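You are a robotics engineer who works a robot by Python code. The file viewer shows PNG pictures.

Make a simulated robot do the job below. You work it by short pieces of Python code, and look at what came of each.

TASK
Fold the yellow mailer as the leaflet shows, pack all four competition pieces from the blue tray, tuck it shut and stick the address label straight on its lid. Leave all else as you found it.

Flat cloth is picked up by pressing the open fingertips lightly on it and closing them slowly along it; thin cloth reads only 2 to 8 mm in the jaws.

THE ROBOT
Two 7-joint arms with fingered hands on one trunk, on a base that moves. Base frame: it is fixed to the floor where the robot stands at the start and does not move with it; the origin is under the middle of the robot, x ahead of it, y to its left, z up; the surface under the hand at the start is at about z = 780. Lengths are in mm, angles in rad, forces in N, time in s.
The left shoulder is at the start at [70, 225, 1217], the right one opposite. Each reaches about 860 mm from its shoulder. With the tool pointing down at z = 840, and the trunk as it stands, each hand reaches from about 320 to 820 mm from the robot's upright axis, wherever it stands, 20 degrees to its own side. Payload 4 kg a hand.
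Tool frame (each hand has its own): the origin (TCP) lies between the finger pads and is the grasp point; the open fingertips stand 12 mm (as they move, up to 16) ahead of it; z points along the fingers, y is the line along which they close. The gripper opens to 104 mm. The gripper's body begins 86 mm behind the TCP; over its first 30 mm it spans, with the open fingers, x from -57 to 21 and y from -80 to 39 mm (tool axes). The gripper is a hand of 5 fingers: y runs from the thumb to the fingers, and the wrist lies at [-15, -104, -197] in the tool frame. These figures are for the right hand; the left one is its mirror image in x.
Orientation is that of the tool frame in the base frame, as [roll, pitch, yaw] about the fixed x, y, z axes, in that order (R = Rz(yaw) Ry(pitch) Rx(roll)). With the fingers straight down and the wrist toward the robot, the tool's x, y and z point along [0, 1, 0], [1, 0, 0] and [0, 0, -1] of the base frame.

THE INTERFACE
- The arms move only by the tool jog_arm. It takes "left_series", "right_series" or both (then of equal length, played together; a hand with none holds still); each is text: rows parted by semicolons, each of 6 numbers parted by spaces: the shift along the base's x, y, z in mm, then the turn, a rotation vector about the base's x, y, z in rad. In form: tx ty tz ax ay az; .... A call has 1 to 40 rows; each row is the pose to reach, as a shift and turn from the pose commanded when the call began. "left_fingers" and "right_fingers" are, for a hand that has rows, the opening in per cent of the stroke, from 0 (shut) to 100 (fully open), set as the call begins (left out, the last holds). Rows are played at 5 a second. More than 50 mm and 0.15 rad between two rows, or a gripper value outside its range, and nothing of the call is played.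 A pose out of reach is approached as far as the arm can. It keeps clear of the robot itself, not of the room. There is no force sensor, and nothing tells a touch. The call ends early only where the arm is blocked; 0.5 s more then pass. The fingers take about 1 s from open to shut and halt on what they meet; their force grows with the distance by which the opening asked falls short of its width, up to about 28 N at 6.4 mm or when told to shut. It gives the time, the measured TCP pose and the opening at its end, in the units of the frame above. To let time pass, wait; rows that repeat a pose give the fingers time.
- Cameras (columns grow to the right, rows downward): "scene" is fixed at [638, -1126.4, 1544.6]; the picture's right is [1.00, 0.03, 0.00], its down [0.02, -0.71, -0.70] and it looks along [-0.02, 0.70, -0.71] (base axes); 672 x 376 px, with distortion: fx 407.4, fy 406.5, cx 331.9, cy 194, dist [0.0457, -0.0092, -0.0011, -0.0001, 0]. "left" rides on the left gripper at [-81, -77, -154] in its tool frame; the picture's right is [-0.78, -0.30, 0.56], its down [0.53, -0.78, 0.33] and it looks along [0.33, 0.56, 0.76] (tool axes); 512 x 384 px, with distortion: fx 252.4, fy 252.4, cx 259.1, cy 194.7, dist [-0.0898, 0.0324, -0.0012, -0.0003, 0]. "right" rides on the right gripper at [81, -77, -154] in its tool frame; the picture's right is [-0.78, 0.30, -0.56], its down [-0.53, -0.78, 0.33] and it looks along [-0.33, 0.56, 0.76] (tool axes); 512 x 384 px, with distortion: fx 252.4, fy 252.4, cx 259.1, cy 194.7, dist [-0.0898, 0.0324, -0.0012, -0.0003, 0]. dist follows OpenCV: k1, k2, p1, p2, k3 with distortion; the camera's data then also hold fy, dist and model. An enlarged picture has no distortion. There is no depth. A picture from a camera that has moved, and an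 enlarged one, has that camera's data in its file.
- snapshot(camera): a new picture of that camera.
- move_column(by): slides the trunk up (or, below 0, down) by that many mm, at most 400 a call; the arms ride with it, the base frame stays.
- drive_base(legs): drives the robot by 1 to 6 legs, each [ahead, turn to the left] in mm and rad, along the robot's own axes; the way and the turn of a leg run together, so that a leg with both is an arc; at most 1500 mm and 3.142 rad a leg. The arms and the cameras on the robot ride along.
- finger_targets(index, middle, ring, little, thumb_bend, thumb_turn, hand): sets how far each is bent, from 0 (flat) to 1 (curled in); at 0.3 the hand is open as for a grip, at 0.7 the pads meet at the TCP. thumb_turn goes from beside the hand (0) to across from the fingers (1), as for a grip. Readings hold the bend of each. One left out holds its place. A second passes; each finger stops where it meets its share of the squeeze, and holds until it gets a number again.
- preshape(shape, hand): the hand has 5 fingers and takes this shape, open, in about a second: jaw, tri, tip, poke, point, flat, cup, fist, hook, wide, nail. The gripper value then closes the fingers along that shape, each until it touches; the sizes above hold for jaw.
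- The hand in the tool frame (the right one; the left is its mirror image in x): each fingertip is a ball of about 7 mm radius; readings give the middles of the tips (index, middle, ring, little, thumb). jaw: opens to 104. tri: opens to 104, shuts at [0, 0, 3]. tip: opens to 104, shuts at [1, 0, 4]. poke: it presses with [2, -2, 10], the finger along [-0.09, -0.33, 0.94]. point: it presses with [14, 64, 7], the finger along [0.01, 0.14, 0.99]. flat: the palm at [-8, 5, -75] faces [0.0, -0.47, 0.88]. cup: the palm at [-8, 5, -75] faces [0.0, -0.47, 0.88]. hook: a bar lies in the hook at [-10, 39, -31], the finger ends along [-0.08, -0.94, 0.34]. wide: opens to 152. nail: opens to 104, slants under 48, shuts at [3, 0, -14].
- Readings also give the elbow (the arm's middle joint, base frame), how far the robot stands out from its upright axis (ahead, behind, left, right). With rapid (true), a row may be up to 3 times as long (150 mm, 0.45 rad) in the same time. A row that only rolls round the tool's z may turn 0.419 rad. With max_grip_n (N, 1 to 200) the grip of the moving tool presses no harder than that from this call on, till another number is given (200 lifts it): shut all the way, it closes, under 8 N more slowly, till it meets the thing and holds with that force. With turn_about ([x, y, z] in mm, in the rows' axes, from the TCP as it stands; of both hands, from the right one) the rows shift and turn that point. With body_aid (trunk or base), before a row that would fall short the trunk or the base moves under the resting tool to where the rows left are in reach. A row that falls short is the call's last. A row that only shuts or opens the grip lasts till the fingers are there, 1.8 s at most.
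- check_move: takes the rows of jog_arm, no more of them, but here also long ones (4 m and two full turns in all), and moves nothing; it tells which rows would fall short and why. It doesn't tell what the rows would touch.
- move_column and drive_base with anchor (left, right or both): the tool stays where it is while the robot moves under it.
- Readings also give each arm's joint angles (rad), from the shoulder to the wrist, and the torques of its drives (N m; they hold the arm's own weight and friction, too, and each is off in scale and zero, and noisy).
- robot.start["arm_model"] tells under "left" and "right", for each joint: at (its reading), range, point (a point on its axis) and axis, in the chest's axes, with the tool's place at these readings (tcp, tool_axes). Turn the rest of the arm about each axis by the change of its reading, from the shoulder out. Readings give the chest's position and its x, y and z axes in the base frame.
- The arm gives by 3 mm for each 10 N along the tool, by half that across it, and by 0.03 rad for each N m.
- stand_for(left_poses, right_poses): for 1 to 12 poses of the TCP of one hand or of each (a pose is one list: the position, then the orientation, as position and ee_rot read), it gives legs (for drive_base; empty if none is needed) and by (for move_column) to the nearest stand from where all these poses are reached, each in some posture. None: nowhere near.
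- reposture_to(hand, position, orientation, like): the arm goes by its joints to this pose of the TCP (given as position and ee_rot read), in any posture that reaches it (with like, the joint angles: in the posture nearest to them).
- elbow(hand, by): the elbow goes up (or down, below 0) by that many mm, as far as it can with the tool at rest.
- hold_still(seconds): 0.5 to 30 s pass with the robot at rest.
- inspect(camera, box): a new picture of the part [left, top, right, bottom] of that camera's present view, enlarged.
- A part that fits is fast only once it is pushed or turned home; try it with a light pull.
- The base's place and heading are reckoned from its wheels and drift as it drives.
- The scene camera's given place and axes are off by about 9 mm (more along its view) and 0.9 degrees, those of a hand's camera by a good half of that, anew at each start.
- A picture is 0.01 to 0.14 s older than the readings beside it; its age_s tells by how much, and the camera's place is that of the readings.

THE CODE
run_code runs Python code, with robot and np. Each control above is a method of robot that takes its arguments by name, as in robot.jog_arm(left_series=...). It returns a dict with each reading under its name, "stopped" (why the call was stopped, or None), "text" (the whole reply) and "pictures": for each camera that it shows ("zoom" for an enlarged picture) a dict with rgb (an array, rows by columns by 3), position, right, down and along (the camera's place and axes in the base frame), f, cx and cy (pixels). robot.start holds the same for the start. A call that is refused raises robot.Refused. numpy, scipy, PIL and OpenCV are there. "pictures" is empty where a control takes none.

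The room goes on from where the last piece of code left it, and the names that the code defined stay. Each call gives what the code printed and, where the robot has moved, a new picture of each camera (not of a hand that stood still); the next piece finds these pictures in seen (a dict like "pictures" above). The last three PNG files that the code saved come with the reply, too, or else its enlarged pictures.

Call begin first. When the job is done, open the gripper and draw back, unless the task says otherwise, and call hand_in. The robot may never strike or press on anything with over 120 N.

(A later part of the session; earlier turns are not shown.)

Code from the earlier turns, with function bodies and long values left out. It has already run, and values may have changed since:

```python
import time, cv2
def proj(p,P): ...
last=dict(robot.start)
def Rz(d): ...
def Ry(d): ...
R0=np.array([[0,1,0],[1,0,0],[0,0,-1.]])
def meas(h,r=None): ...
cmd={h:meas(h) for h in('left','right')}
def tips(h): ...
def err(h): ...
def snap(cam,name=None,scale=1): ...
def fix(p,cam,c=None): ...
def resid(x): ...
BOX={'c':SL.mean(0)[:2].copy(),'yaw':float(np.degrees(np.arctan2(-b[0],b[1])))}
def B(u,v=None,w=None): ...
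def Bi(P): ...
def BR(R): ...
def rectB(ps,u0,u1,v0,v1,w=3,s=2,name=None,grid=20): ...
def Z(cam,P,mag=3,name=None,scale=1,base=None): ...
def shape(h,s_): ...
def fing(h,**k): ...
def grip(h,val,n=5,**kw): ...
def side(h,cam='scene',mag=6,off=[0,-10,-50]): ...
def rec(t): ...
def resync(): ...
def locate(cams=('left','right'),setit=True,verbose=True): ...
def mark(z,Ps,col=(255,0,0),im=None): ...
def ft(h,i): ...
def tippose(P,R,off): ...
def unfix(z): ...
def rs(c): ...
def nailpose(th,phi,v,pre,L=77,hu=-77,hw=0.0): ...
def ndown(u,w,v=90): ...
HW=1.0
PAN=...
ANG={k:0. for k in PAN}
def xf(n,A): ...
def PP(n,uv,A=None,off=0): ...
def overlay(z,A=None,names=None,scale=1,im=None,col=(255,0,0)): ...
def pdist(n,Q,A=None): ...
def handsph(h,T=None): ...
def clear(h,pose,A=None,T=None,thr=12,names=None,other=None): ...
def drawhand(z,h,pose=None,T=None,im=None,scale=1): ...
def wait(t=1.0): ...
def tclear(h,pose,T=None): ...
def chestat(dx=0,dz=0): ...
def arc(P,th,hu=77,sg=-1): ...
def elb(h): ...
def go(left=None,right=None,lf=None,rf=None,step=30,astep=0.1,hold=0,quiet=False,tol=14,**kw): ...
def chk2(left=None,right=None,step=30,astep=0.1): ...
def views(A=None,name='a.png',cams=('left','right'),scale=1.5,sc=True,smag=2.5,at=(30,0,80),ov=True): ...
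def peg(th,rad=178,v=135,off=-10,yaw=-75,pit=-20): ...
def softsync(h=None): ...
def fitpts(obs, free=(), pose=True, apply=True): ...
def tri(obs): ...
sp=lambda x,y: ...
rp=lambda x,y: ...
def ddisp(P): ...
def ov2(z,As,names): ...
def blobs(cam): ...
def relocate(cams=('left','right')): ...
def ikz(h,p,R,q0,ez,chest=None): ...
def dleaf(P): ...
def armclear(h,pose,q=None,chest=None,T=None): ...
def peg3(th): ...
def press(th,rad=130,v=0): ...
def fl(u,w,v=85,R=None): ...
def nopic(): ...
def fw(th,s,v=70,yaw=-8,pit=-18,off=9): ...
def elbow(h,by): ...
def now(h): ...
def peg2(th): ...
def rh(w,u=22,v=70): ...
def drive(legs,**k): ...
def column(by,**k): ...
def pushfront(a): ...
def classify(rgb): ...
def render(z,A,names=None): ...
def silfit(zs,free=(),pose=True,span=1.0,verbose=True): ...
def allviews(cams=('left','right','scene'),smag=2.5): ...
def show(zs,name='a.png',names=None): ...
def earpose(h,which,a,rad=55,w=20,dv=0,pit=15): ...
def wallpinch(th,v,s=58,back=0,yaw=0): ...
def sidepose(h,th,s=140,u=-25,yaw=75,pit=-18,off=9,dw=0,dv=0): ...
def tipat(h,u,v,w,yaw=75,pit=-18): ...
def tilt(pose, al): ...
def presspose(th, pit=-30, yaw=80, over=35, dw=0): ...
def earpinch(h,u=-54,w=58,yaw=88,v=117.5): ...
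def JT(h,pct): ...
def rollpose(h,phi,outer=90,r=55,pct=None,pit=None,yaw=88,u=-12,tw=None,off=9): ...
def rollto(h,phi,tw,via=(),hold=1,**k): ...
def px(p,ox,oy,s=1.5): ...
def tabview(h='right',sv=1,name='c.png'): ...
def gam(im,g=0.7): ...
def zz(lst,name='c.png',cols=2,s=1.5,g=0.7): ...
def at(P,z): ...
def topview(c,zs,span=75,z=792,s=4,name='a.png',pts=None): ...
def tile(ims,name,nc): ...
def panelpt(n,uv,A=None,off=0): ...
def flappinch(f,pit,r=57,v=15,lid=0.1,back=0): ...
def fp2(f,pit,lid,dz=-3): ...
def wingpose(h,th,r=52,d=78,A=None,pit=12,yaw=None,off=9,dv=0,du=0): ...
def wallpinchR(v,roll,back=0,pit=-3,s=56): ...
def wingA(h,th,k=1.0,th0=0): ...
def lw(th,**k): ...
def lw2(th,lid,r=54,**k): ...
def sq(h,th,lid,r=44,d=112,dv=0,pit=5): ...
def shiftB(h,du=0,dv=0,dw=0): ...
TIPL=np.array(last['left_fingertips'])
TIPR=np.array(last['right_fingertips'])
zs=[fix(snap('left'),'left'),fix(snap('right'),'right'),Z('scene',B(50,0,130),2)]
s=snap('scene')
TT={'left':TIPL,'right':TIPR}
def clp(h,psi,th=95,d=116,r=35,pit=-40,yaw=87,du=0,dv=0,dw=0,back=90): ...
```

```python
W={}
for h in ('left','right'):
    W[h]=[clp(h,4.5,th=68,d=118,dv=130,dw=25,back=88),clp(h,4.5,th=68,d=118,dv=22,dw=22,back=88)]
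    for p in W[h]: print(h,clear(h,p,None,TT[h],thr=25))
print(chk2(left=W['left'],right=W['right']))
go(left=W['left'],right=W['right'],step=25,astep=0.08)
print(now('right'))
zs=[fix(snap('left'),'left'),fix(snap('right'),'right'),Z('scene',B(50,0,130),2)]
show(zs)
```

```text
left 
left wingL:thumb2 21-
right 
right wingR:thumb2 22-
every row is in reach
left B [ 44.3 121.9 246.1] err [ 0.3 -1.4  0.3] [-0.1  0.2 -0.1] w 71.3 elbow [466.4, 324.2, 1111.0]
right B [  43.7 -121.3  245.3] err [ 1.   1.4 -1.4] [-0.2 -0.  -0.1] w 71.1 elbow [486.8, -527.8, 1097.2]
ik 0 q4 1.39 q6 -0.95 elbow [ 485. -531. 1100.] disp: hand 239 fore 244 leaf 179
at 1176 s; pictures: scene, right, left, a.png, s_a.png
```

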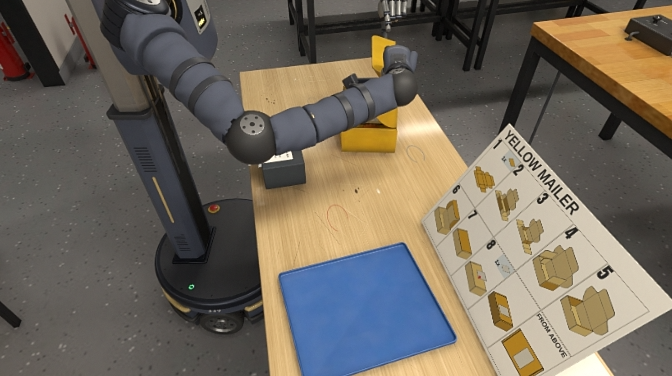

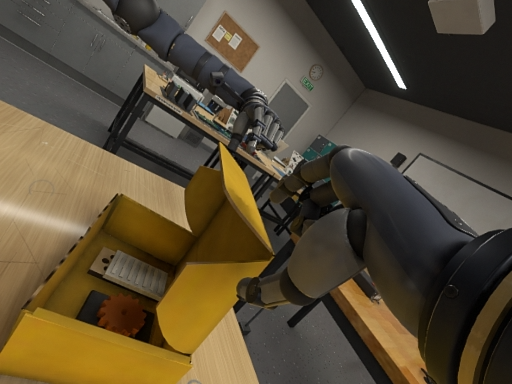

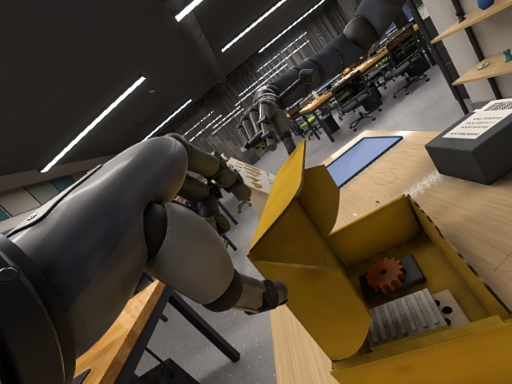

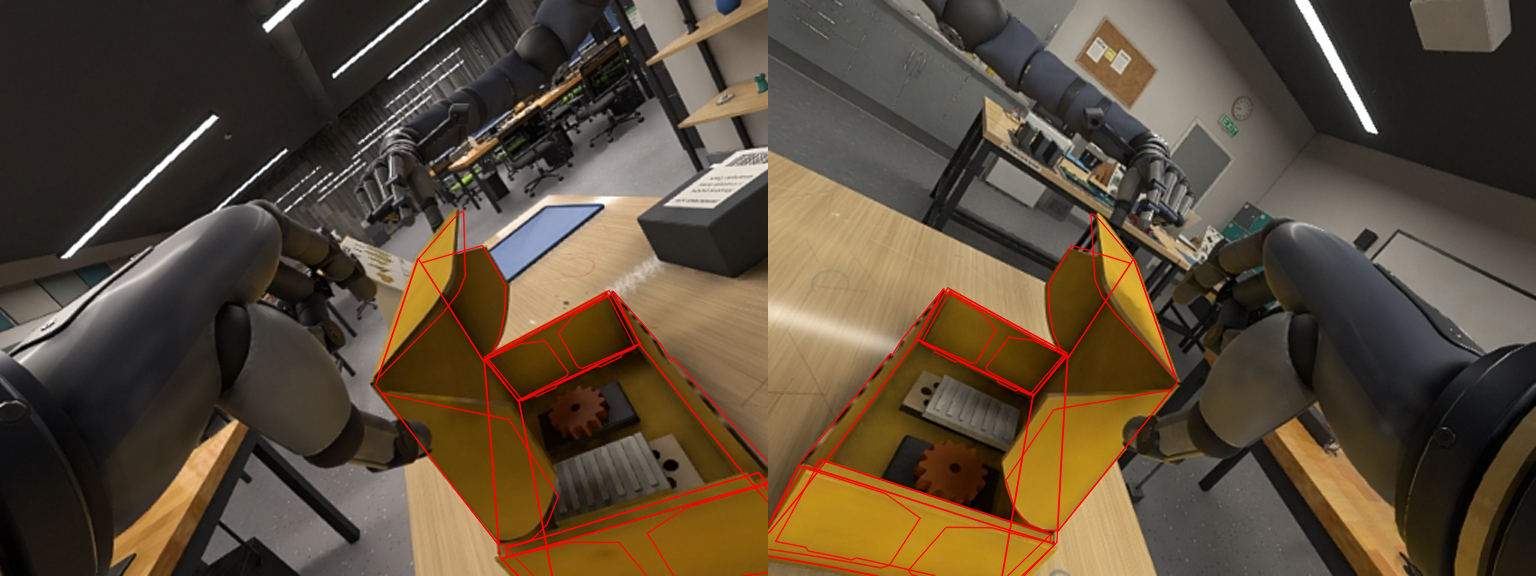

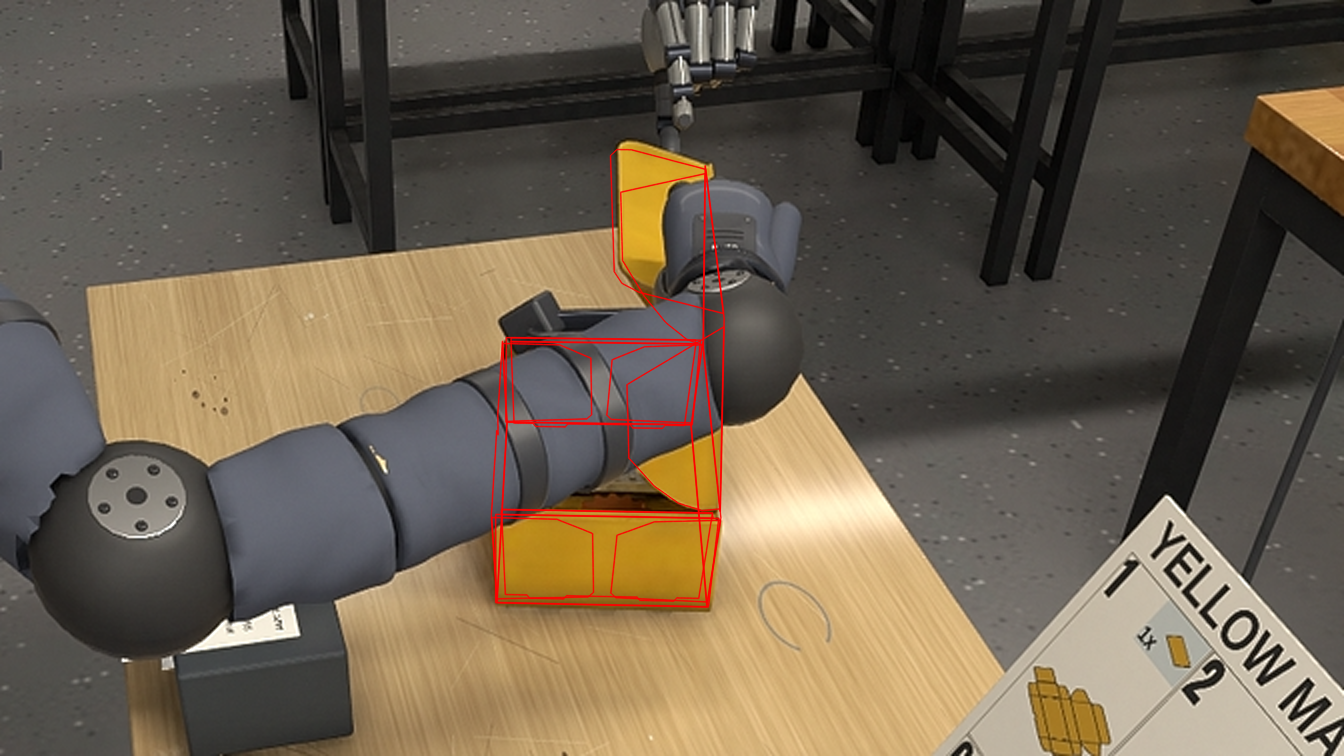

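```python
sav=(BOX['c'].copy(),BOX['yaw'],dict(ANG))
silfit(zs,['lid','flap'],span=0.5)
show(zs)
zz([('left',B(30,90,190),2),('right',B(30,-90,190),2)],'c.png',2,1.5,0.7)
```

```text
silfit [716.9 -48.2] -1.66 {'lid': 6.5, 'flap': 65.0} cost 2954 -> 2593
at 1176 s; pictures: a.png, s_a.png, c.png
```

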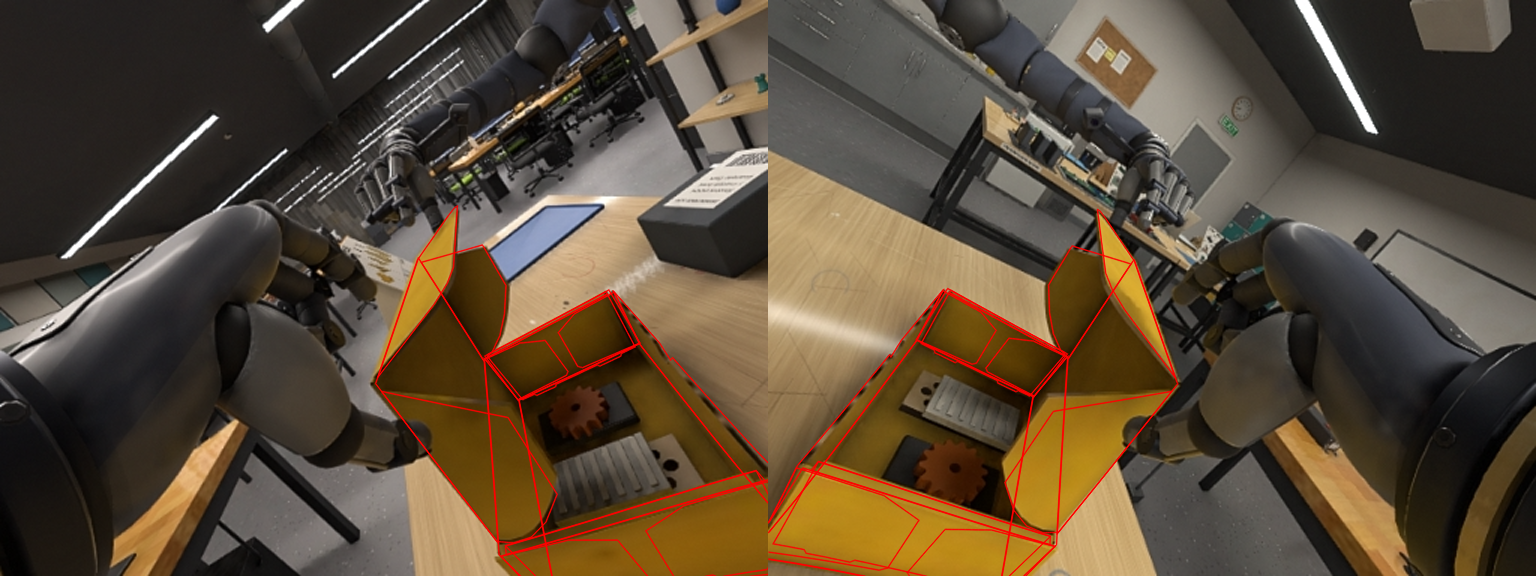

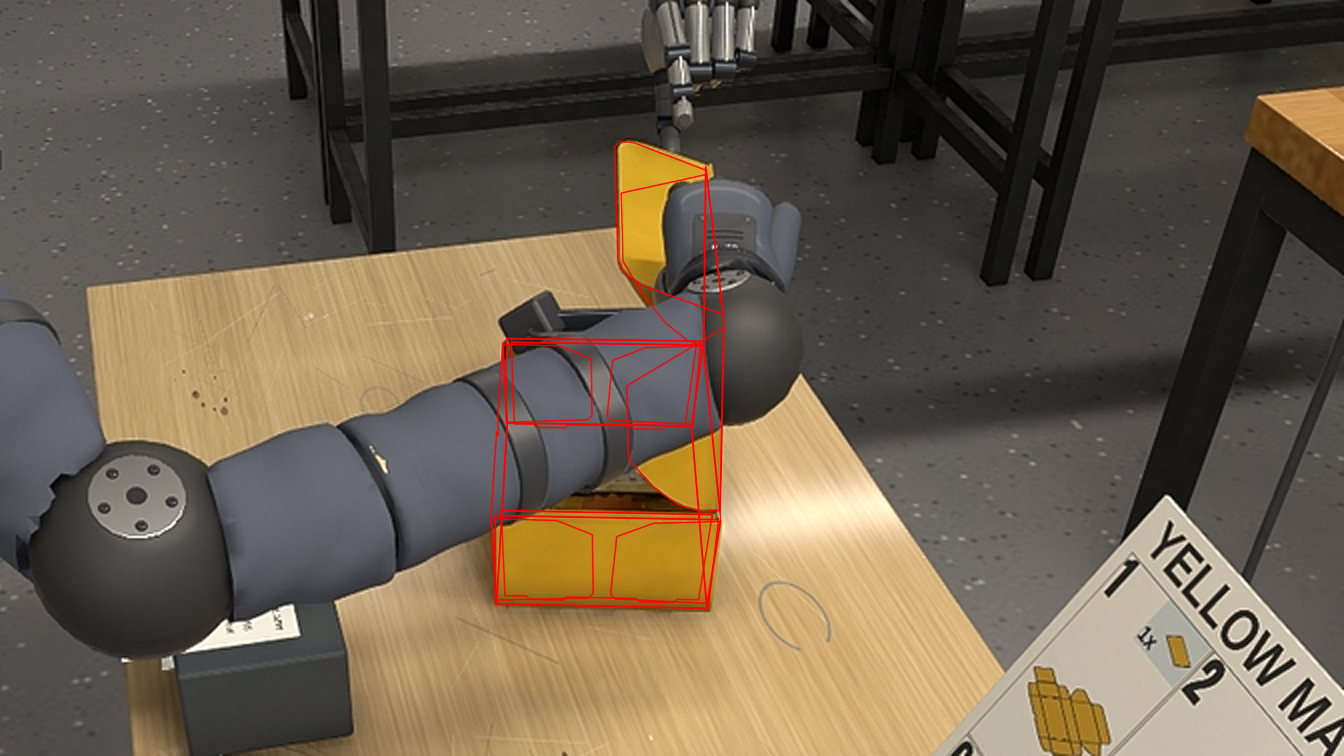

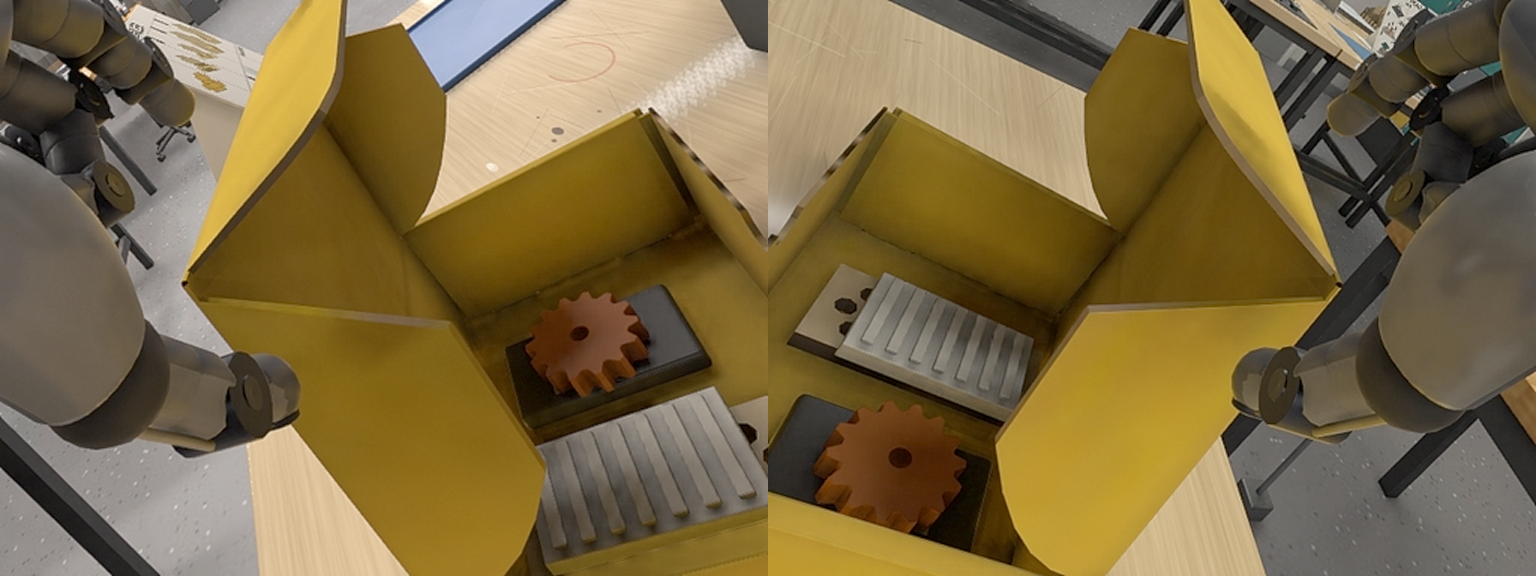

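```python
ANG.update(wingL=69,wingR=75)
def both(psi,thL,thR,**k): return clp('left',psi,th=thL,**k),clp('right',psi,th=thR,**k)
k=dict(d=118,back=88)
seq=[both(4.5,69,75,dv=6,dw=8,**k),both(4.5,69,75,dw=3,**k),both(5,82,86,dw=2,**k),both(6,96,97,dw=1,**k)]
go(left=[s[0] for s in seq],right=[s[1] for s in seq],step=5,hold=1)
for h in ('left','right'): print(h,Bi(tips(h))[[0,4]],last[h+'_fingertips'][0],last[h+'_fingertips'][4])
ANG.update(wingL=95,wingR=95,lid=8,flap=68)
zs=[fix(snap('left'),'left'),fix(snap('right'),'right'),Z('scene',B(50,0,130),2)]
show(zs)
zz([('left',B(30,90,170),2),('right',B(30,-90,170),2)],'c.png',2,1.5,0.7)
```

```text
left B [ 33.5  86.7 222.5] err [-0.8  1.6 -0.6] [ 0.1  0.1 -0.1] w 71.2 elbow [462.3, 317.5, 1094.4]
right B [ 33.7 -83.9 223.9] err [ 0.7  0.  -0.1] [ 0.1 -0.  -0. ] w 75.1 elbow [489.0, -514.9, 1088.7]
left [[ 35.1  51.7 246.2]
 [ 31.6 118.3 191.8]] [-0.2, 42.1, 4.3] [-0.2, -44.0, 3.2]
right [[  35.7  -50.1  247.8]
 [  31.3 -115.5  193.9]] [-0.2, 41.3, 3.5] [0.8, -43.6, 2.5]
at 1179 s; pictures: scene, right, left, a.png, s_a.png, c.png
```

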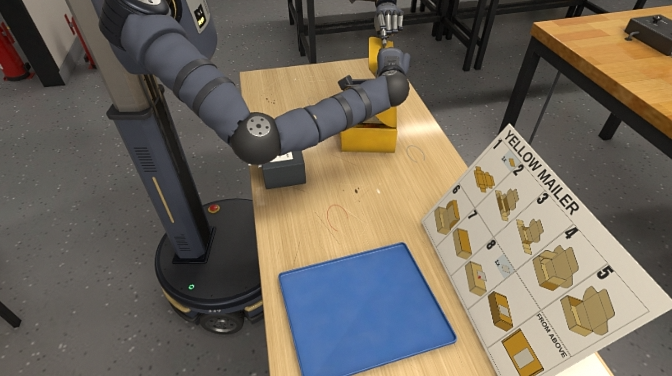

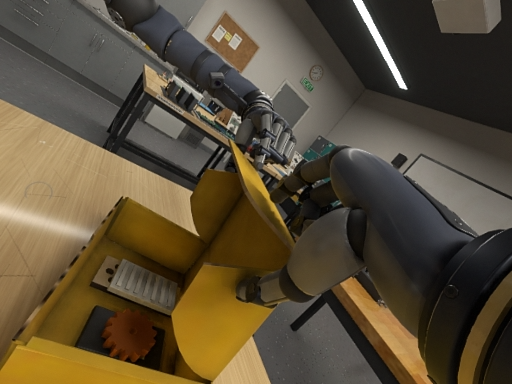

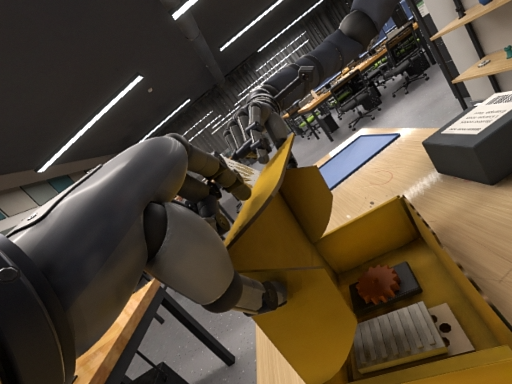

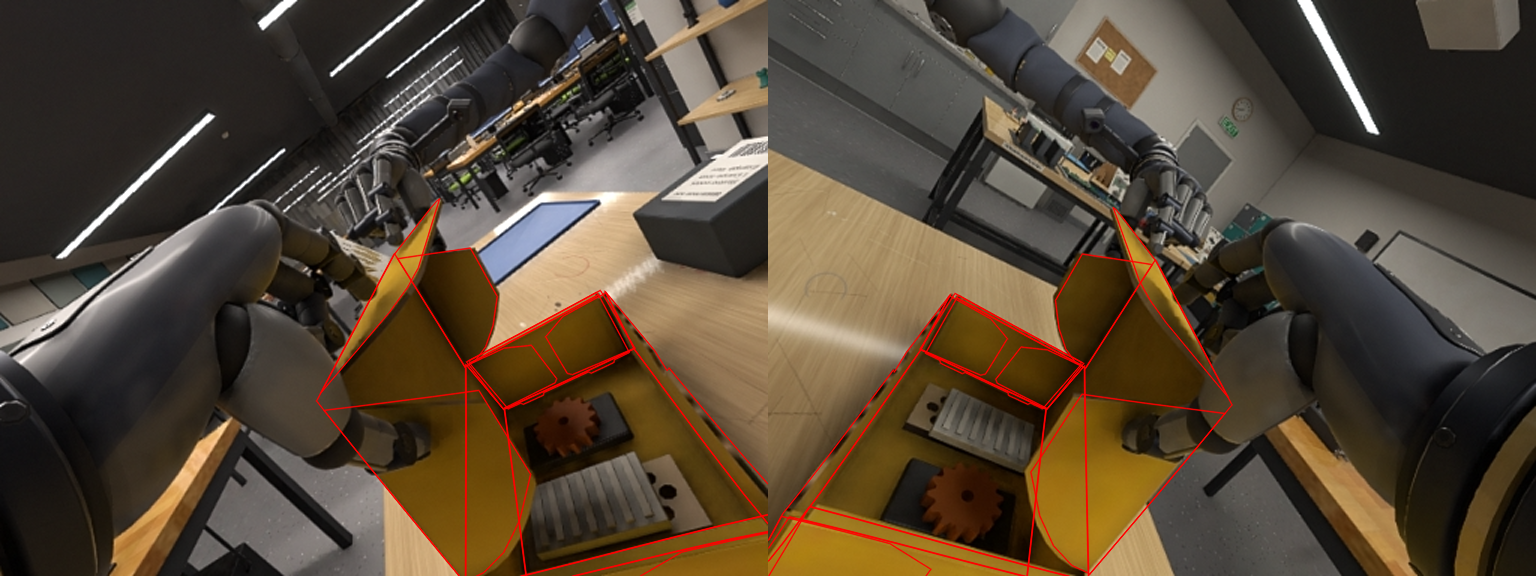

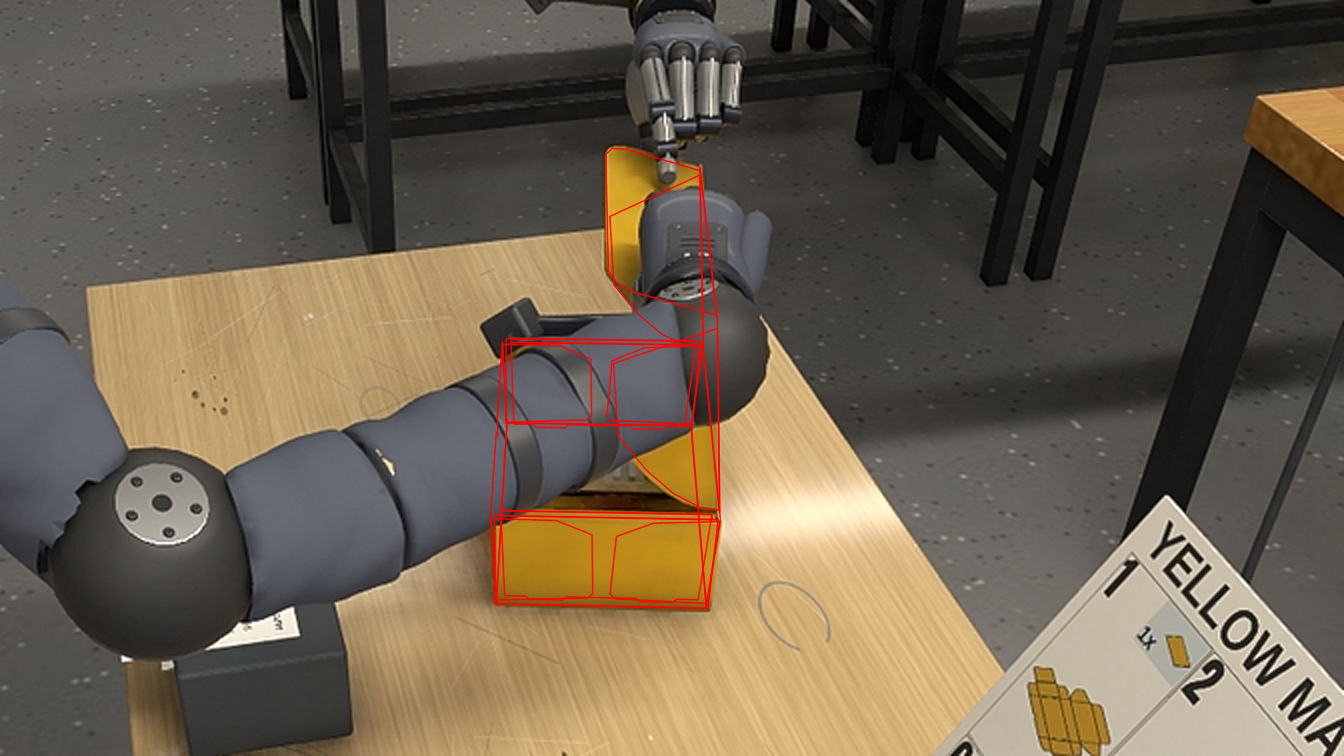

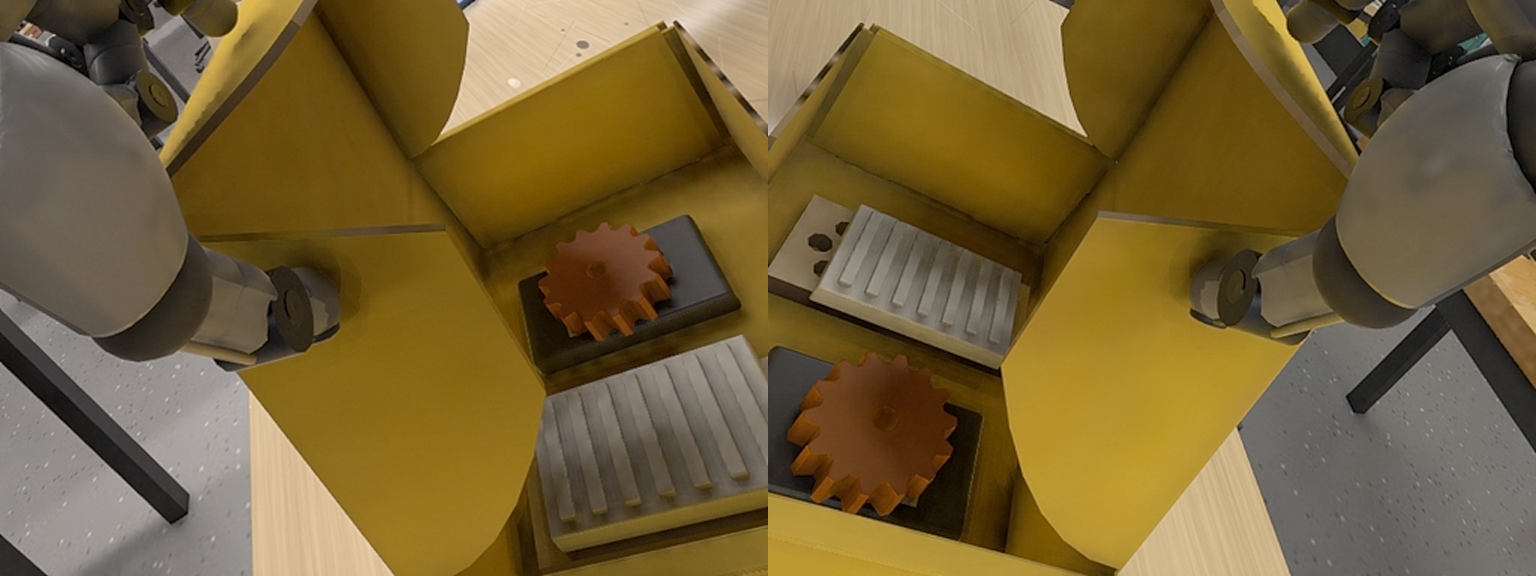

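```python
def wingzoom(name='c.png',ths=(86,90,94,98),mag=4):
    ims=[]
    for cam in ('left','right'):
        for n,sv in (('wingL',1),('wingR',-1)):
            P=B(PP(n,np.array([276,sv*179.])))
            z=Z(cam,P,mag); im=gam(z['rgb'],0.7).copy(); im=np.ascontiguousarray(im)
            for th in ths:
                q=proj(z,B(PP(n,np.array([[299,sv*111.],[276,sv*179.],[220,sv*179.]]),{n:th})))
                cv2.circle(im,tuple(np.round(q[1]).astype(int)),3,(255,0,0),-1); cv2.putText(im,str(th),tuple(np.round(q[1]+[4,-4]).astype(int)),0,0.4,(255,255,255),1)
            cv2.putText(im,cam+' '+n,(5,15),0,0.5,(0,255,0),1); ims.append(im)
    tile(ims,name,2)
wingzoom()
```

```text
at 1179 s; pictures: c.png
```

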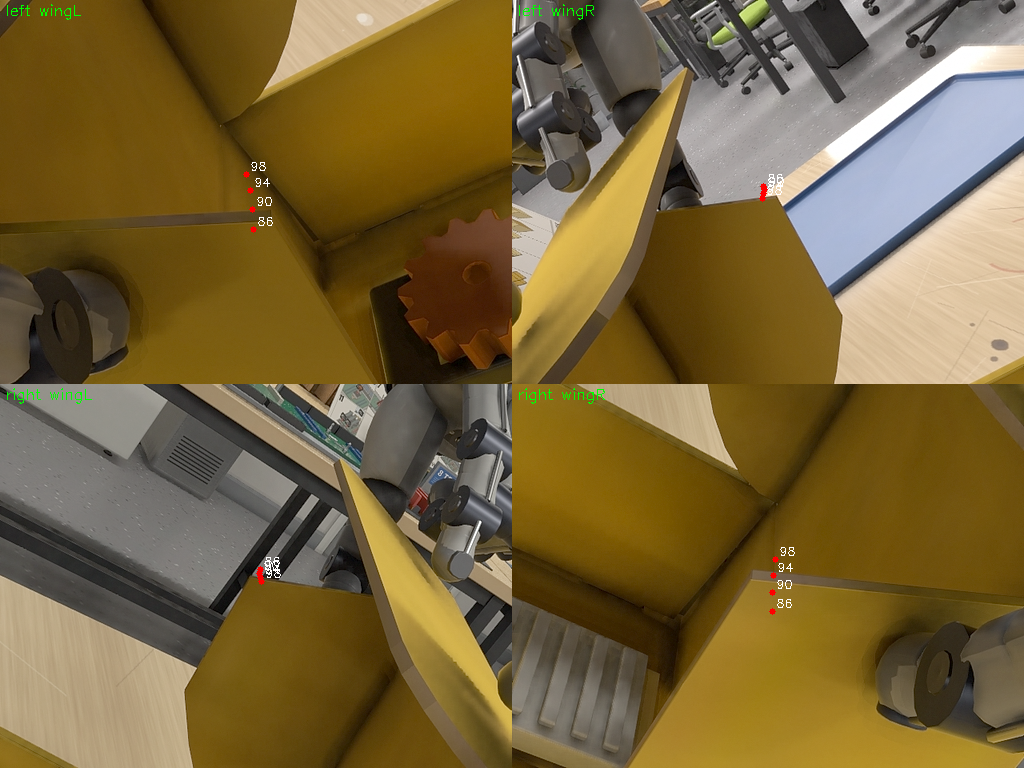

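```python
def both2(psi,back=90,dw=1,dvl=-3,dvr=-1):
    return clp('left',psi,th=96,d=118,back=back,dw=dw,dv=dvl),clp('right',psi,th=97,d=118,back=back,dw=dw,dv=dvr)
seq=[both2(6,88),both2(10,88.5),both2(14,89),both2(18,89.5),both2(22,90)]
go(left=[s[0] for s in seq],right=[s[1] for s in seq],step=4,hold=1)
for h in ('left','right'): print(h,Bi(tips(h))[[0,4]],last[h+'_fingertips'][0],last[h+'_fingertips'][4])
ANG.update(wingL=95,wingR=95,lid=23,back=90,flap=68)
zs=[fix(snap('left'),'left'),fix(snap('right'),'right'),Z('scene',B(50,0,130),2)]
show(zs)
wingzoom()
```

```text
left B [  2.4  84.2 205.5] err [ 0.3  2.1 -0. ] [-0.1  0.1  0.1] w 62.0 elbow [434.1, 341.4, 1084.1]
right B [  0.9 -83.1 206.7] err [ 0.1 -0.2  0.3] [ 0.1 -0.  -0. ] w 71.4 elbow [470.0, -531.4, 1079.7]
left [[  4.3  53.7 226.5]
 [  0.9 111.7 179.2]] [0.2, 36.9, 3.6] [0.0, -38.0, 2.4]
right [[   2.9  -49.3  230.6]
 [  -1.7 -113.9  176.7]] [-0.2, 41.3, 3.5] [1.0, -42.9, 3.1]
at 1183 s; pictures: scene, right, left, a.png, s_a.png, c.png
```

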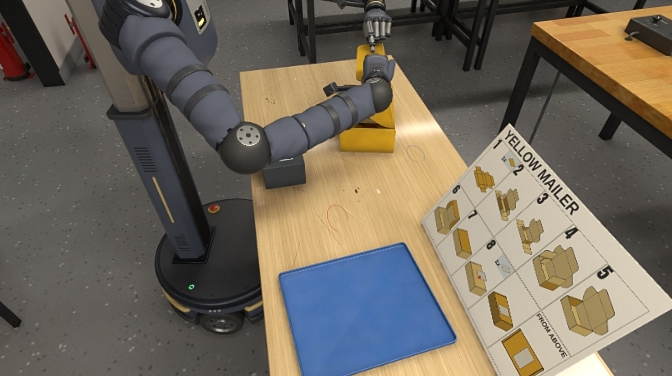

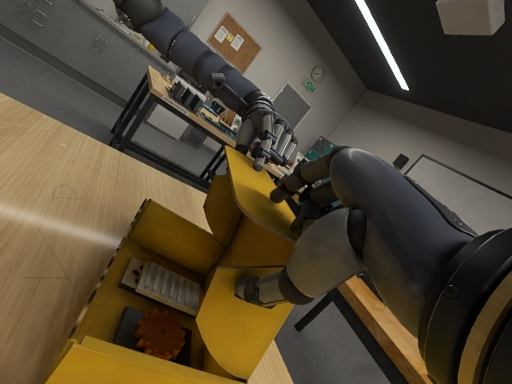

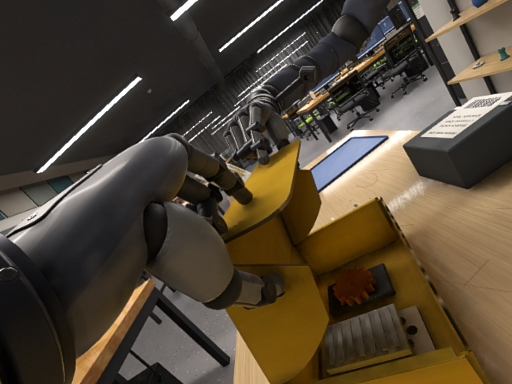

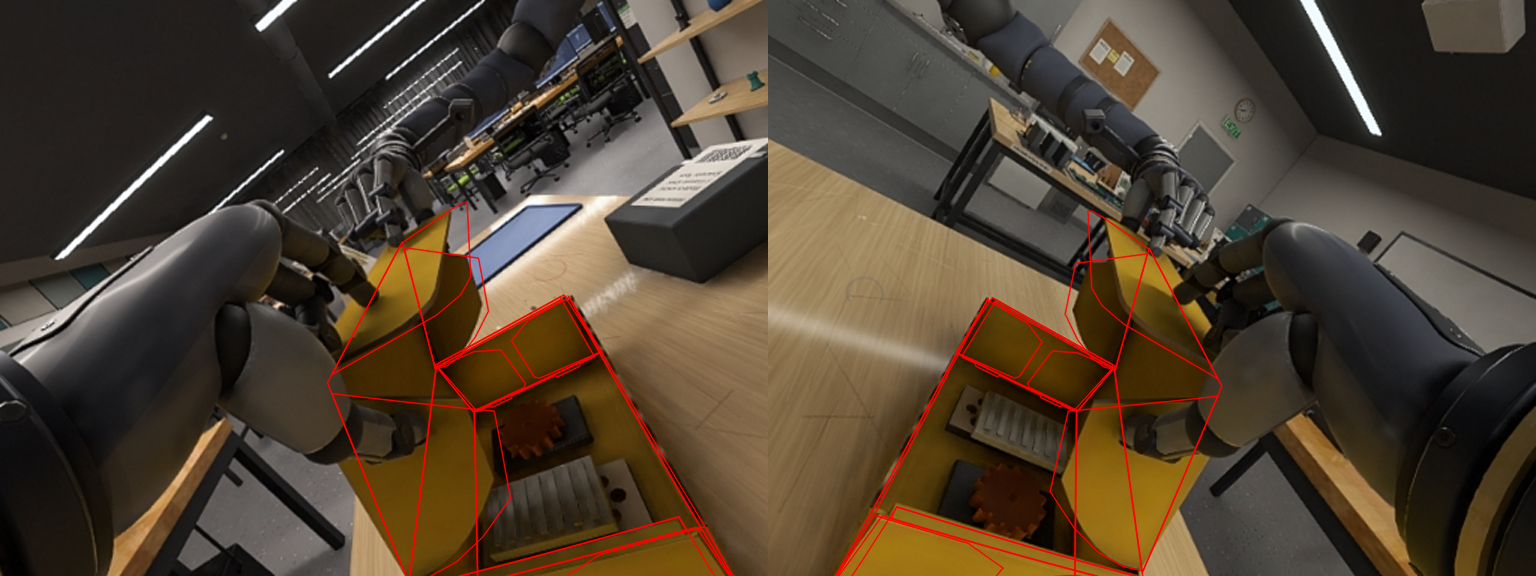

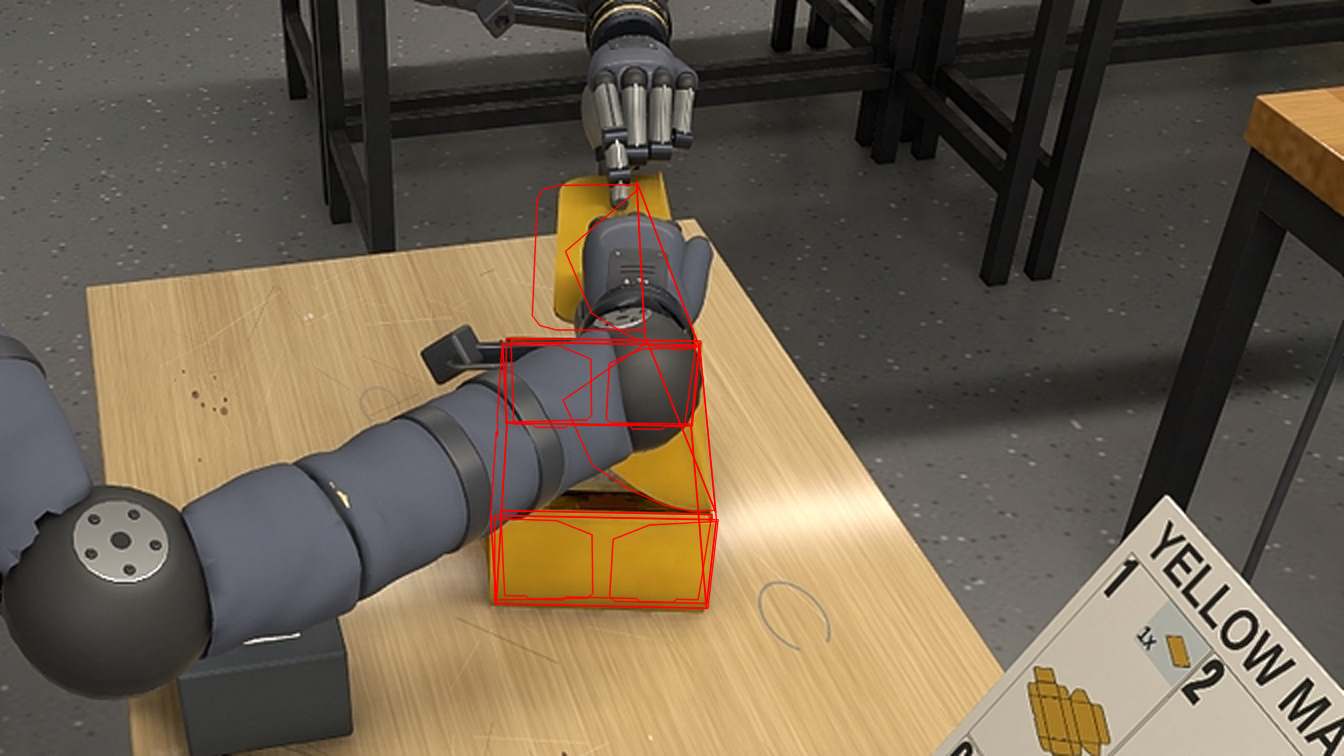

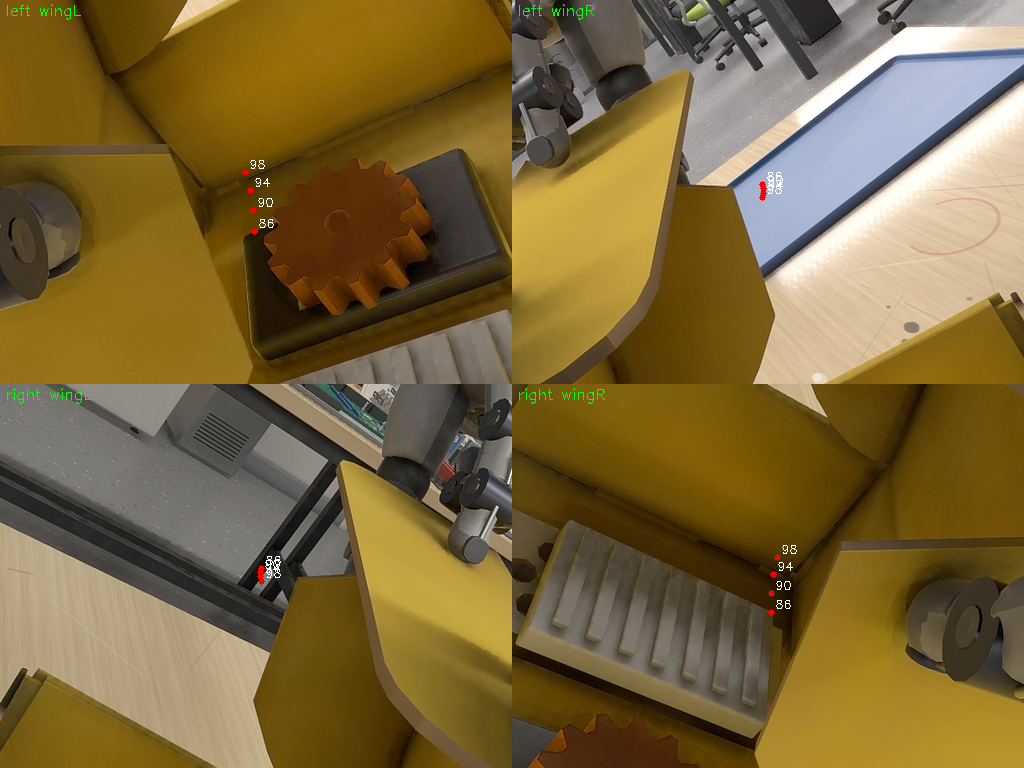

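```python
ANG.update(lid=16,flap=80,wingL=98,wingR=98)
silfit(zs,['lid','flap'],span=0.5)
show(zs); wingzoom(ths=(90,94,98,102,106))
for h in ('left','right'): print(h,clear(h,meas(h),thr=10),last[h+'_bend'])
```

```text
silfit [713.9 -48.2] -2.42 {'lid': 16.0, 'flap': 76.6} cost 2469 -> 1434
left lid:ring1 7+ | flap:index2 -4- | wingL:thumb2 -3- [0.46, 0.96, 0.98, 0.99, 0.45, 1.0]
right lid:ring1 6+ | flap:index2 -0- | wingR:thumb2 -1- [0.42, 0.93, 0.95, 0.96, 0.43, 0.99]
at 1183 s; pictures: a.png, s_a.png, c.png
```

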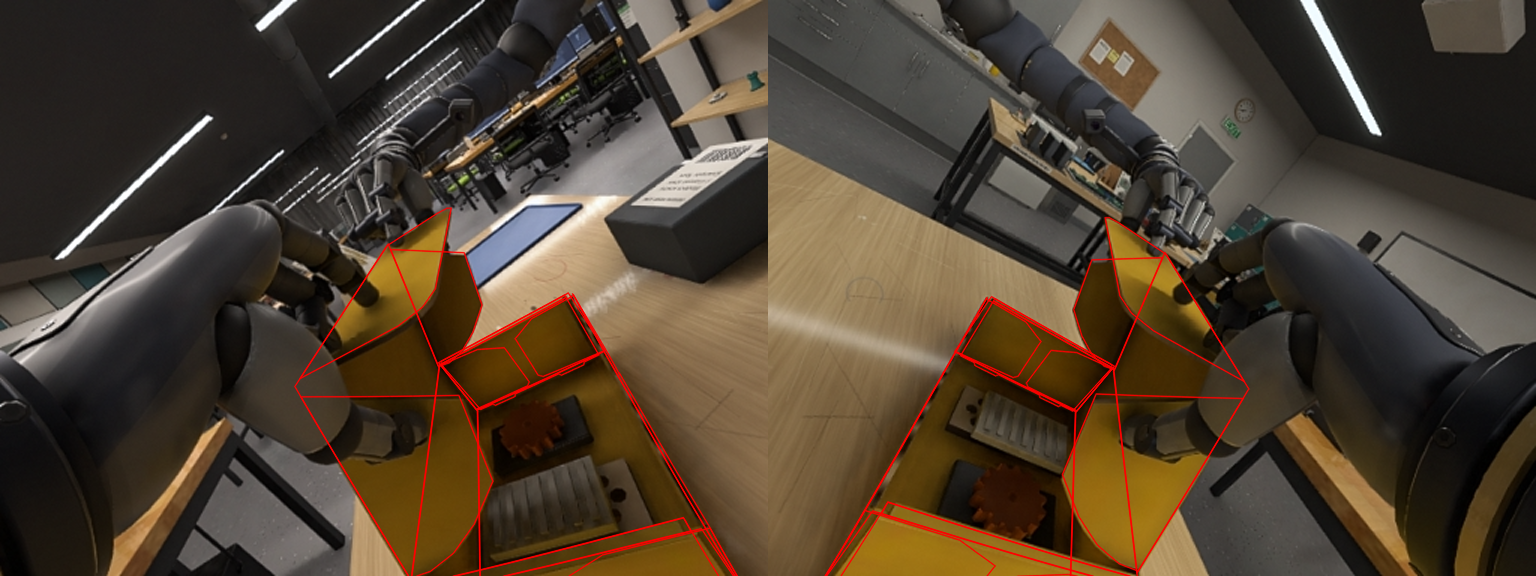

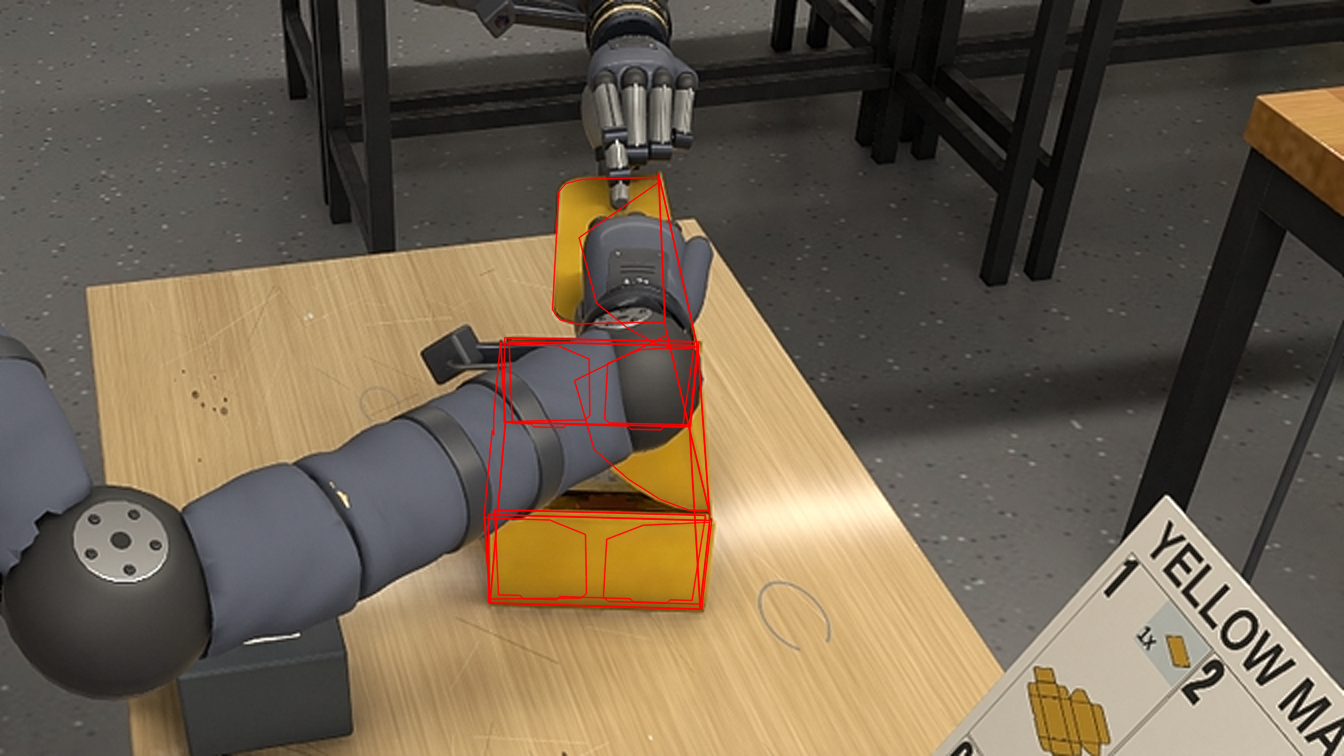

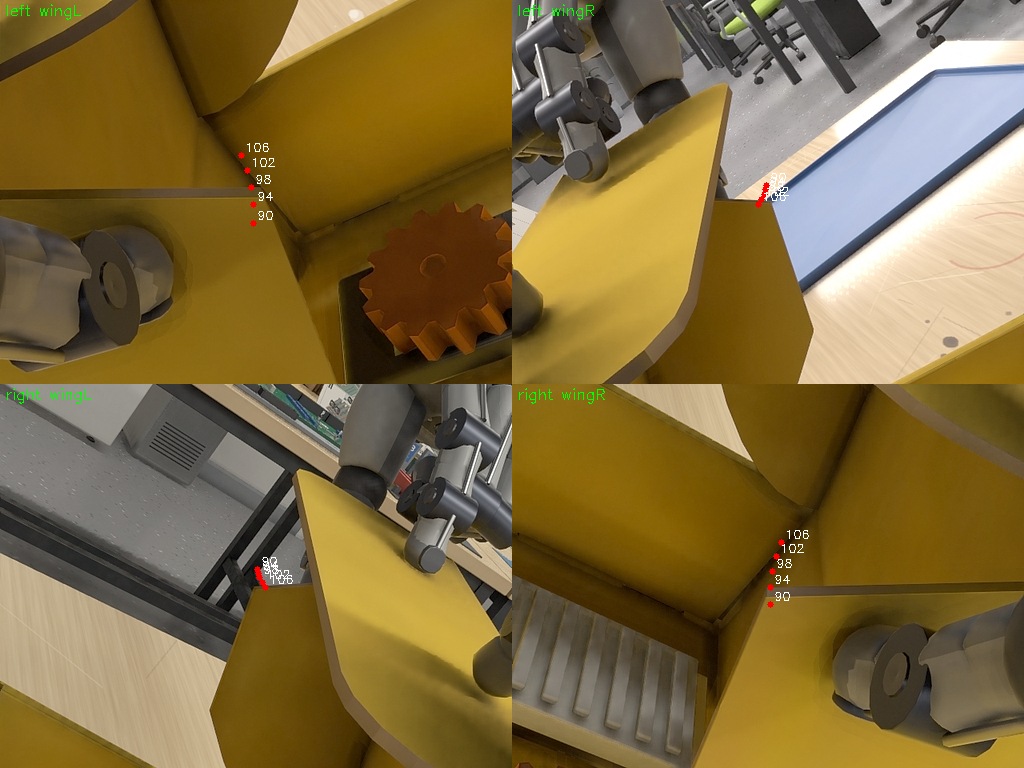

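```python
def lidc(P,A=None):
    R,t=xf('lid',{**ANG,**(A or {})}); q=(Bi(P)-t)@R; return np.c_[q[...,0]-155,q[...,1],q[...,2]-HW].round(1)
ANG.update(lid=16.5,wingL=96,wingR=93)
for h in ('left','right'): print(h,lidc(tips(h)[[0,4]]))
def swing(pose,dpsi,H=None):
    H=B(PP('lid',np.array([155,0.]))) if H is None else H
    Rr=BR(Ry(-dpsi))@BR(np.eye(3)).T
    return (H+Rr@(pose[0]-H),Rr@pose[1])
print(Bi(B(PP('lid',np.array([155,0.])))))
P0={h:cmd[h] for h in cmd}
W={h:[swing(P0[h],a) for a in (4,8,12,16)] for h in P0}
print(chk2(left=[swing(P0['left'],a) for a in (10,20,30,40)],right=[swing(P0['right'],a) for a in (10,20,30,40)]))
print(armclear('right',swing(P0['right'],40)))
go(left=W['left'],right=W['right'],step=5,hold=1)
ANG.update(lid=32)
zs=[fix(snap('left'),'left'),fix(snap('right'),'right'),Z('scene',B(50,0,130),2)]
silfit(zs,['lid','flap'],span=0.5)
for h in ('left','right'): print(h,lidc(tips(h)[[0,4]]))
show(zs); wingzoom(ths=(86,90,94,98,102))
```

```text
left [[161.4  53.9  25.6]
 [117.2 111.8  43. ]]
right [[ 165.4  -49.2   24.5]
 [ 114.8 -113.7   43.4]]
[77.  0. 79.]
every row is in reach
ik 0 q4 1.84 q6 -0.53 elbow [ 374. -552. 1009.] disp: hand 20 fore 81 leaf 272
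left B [-29.   83.5 181.6] err [-1.   1.3  1.1] [-0.  -0.1 -0.1] w 64.2 elbow [388.2, 362.3, 1065.3]
right B [-27.  -82.6 181.5] err [ 0.5  0.1 -0.1] [ 0.2  0.  -0. ] w 70.3 elbow [435.3, -552.1, 1057.2]
silfit [713.7 -48.2] -1.48 {'lid': 30.3, 'flap': 77.0} cost 1459 -> 1033
left [[161.6  51.3  30.1]
 [114.8 113.   47.1]]
right [[ 164.1  -48.3   31. ]
 [ 113.8 -114.2   49.1]]
at 1186 s; pictures: scene, right, left, a.png, s_a.png, c.png
```

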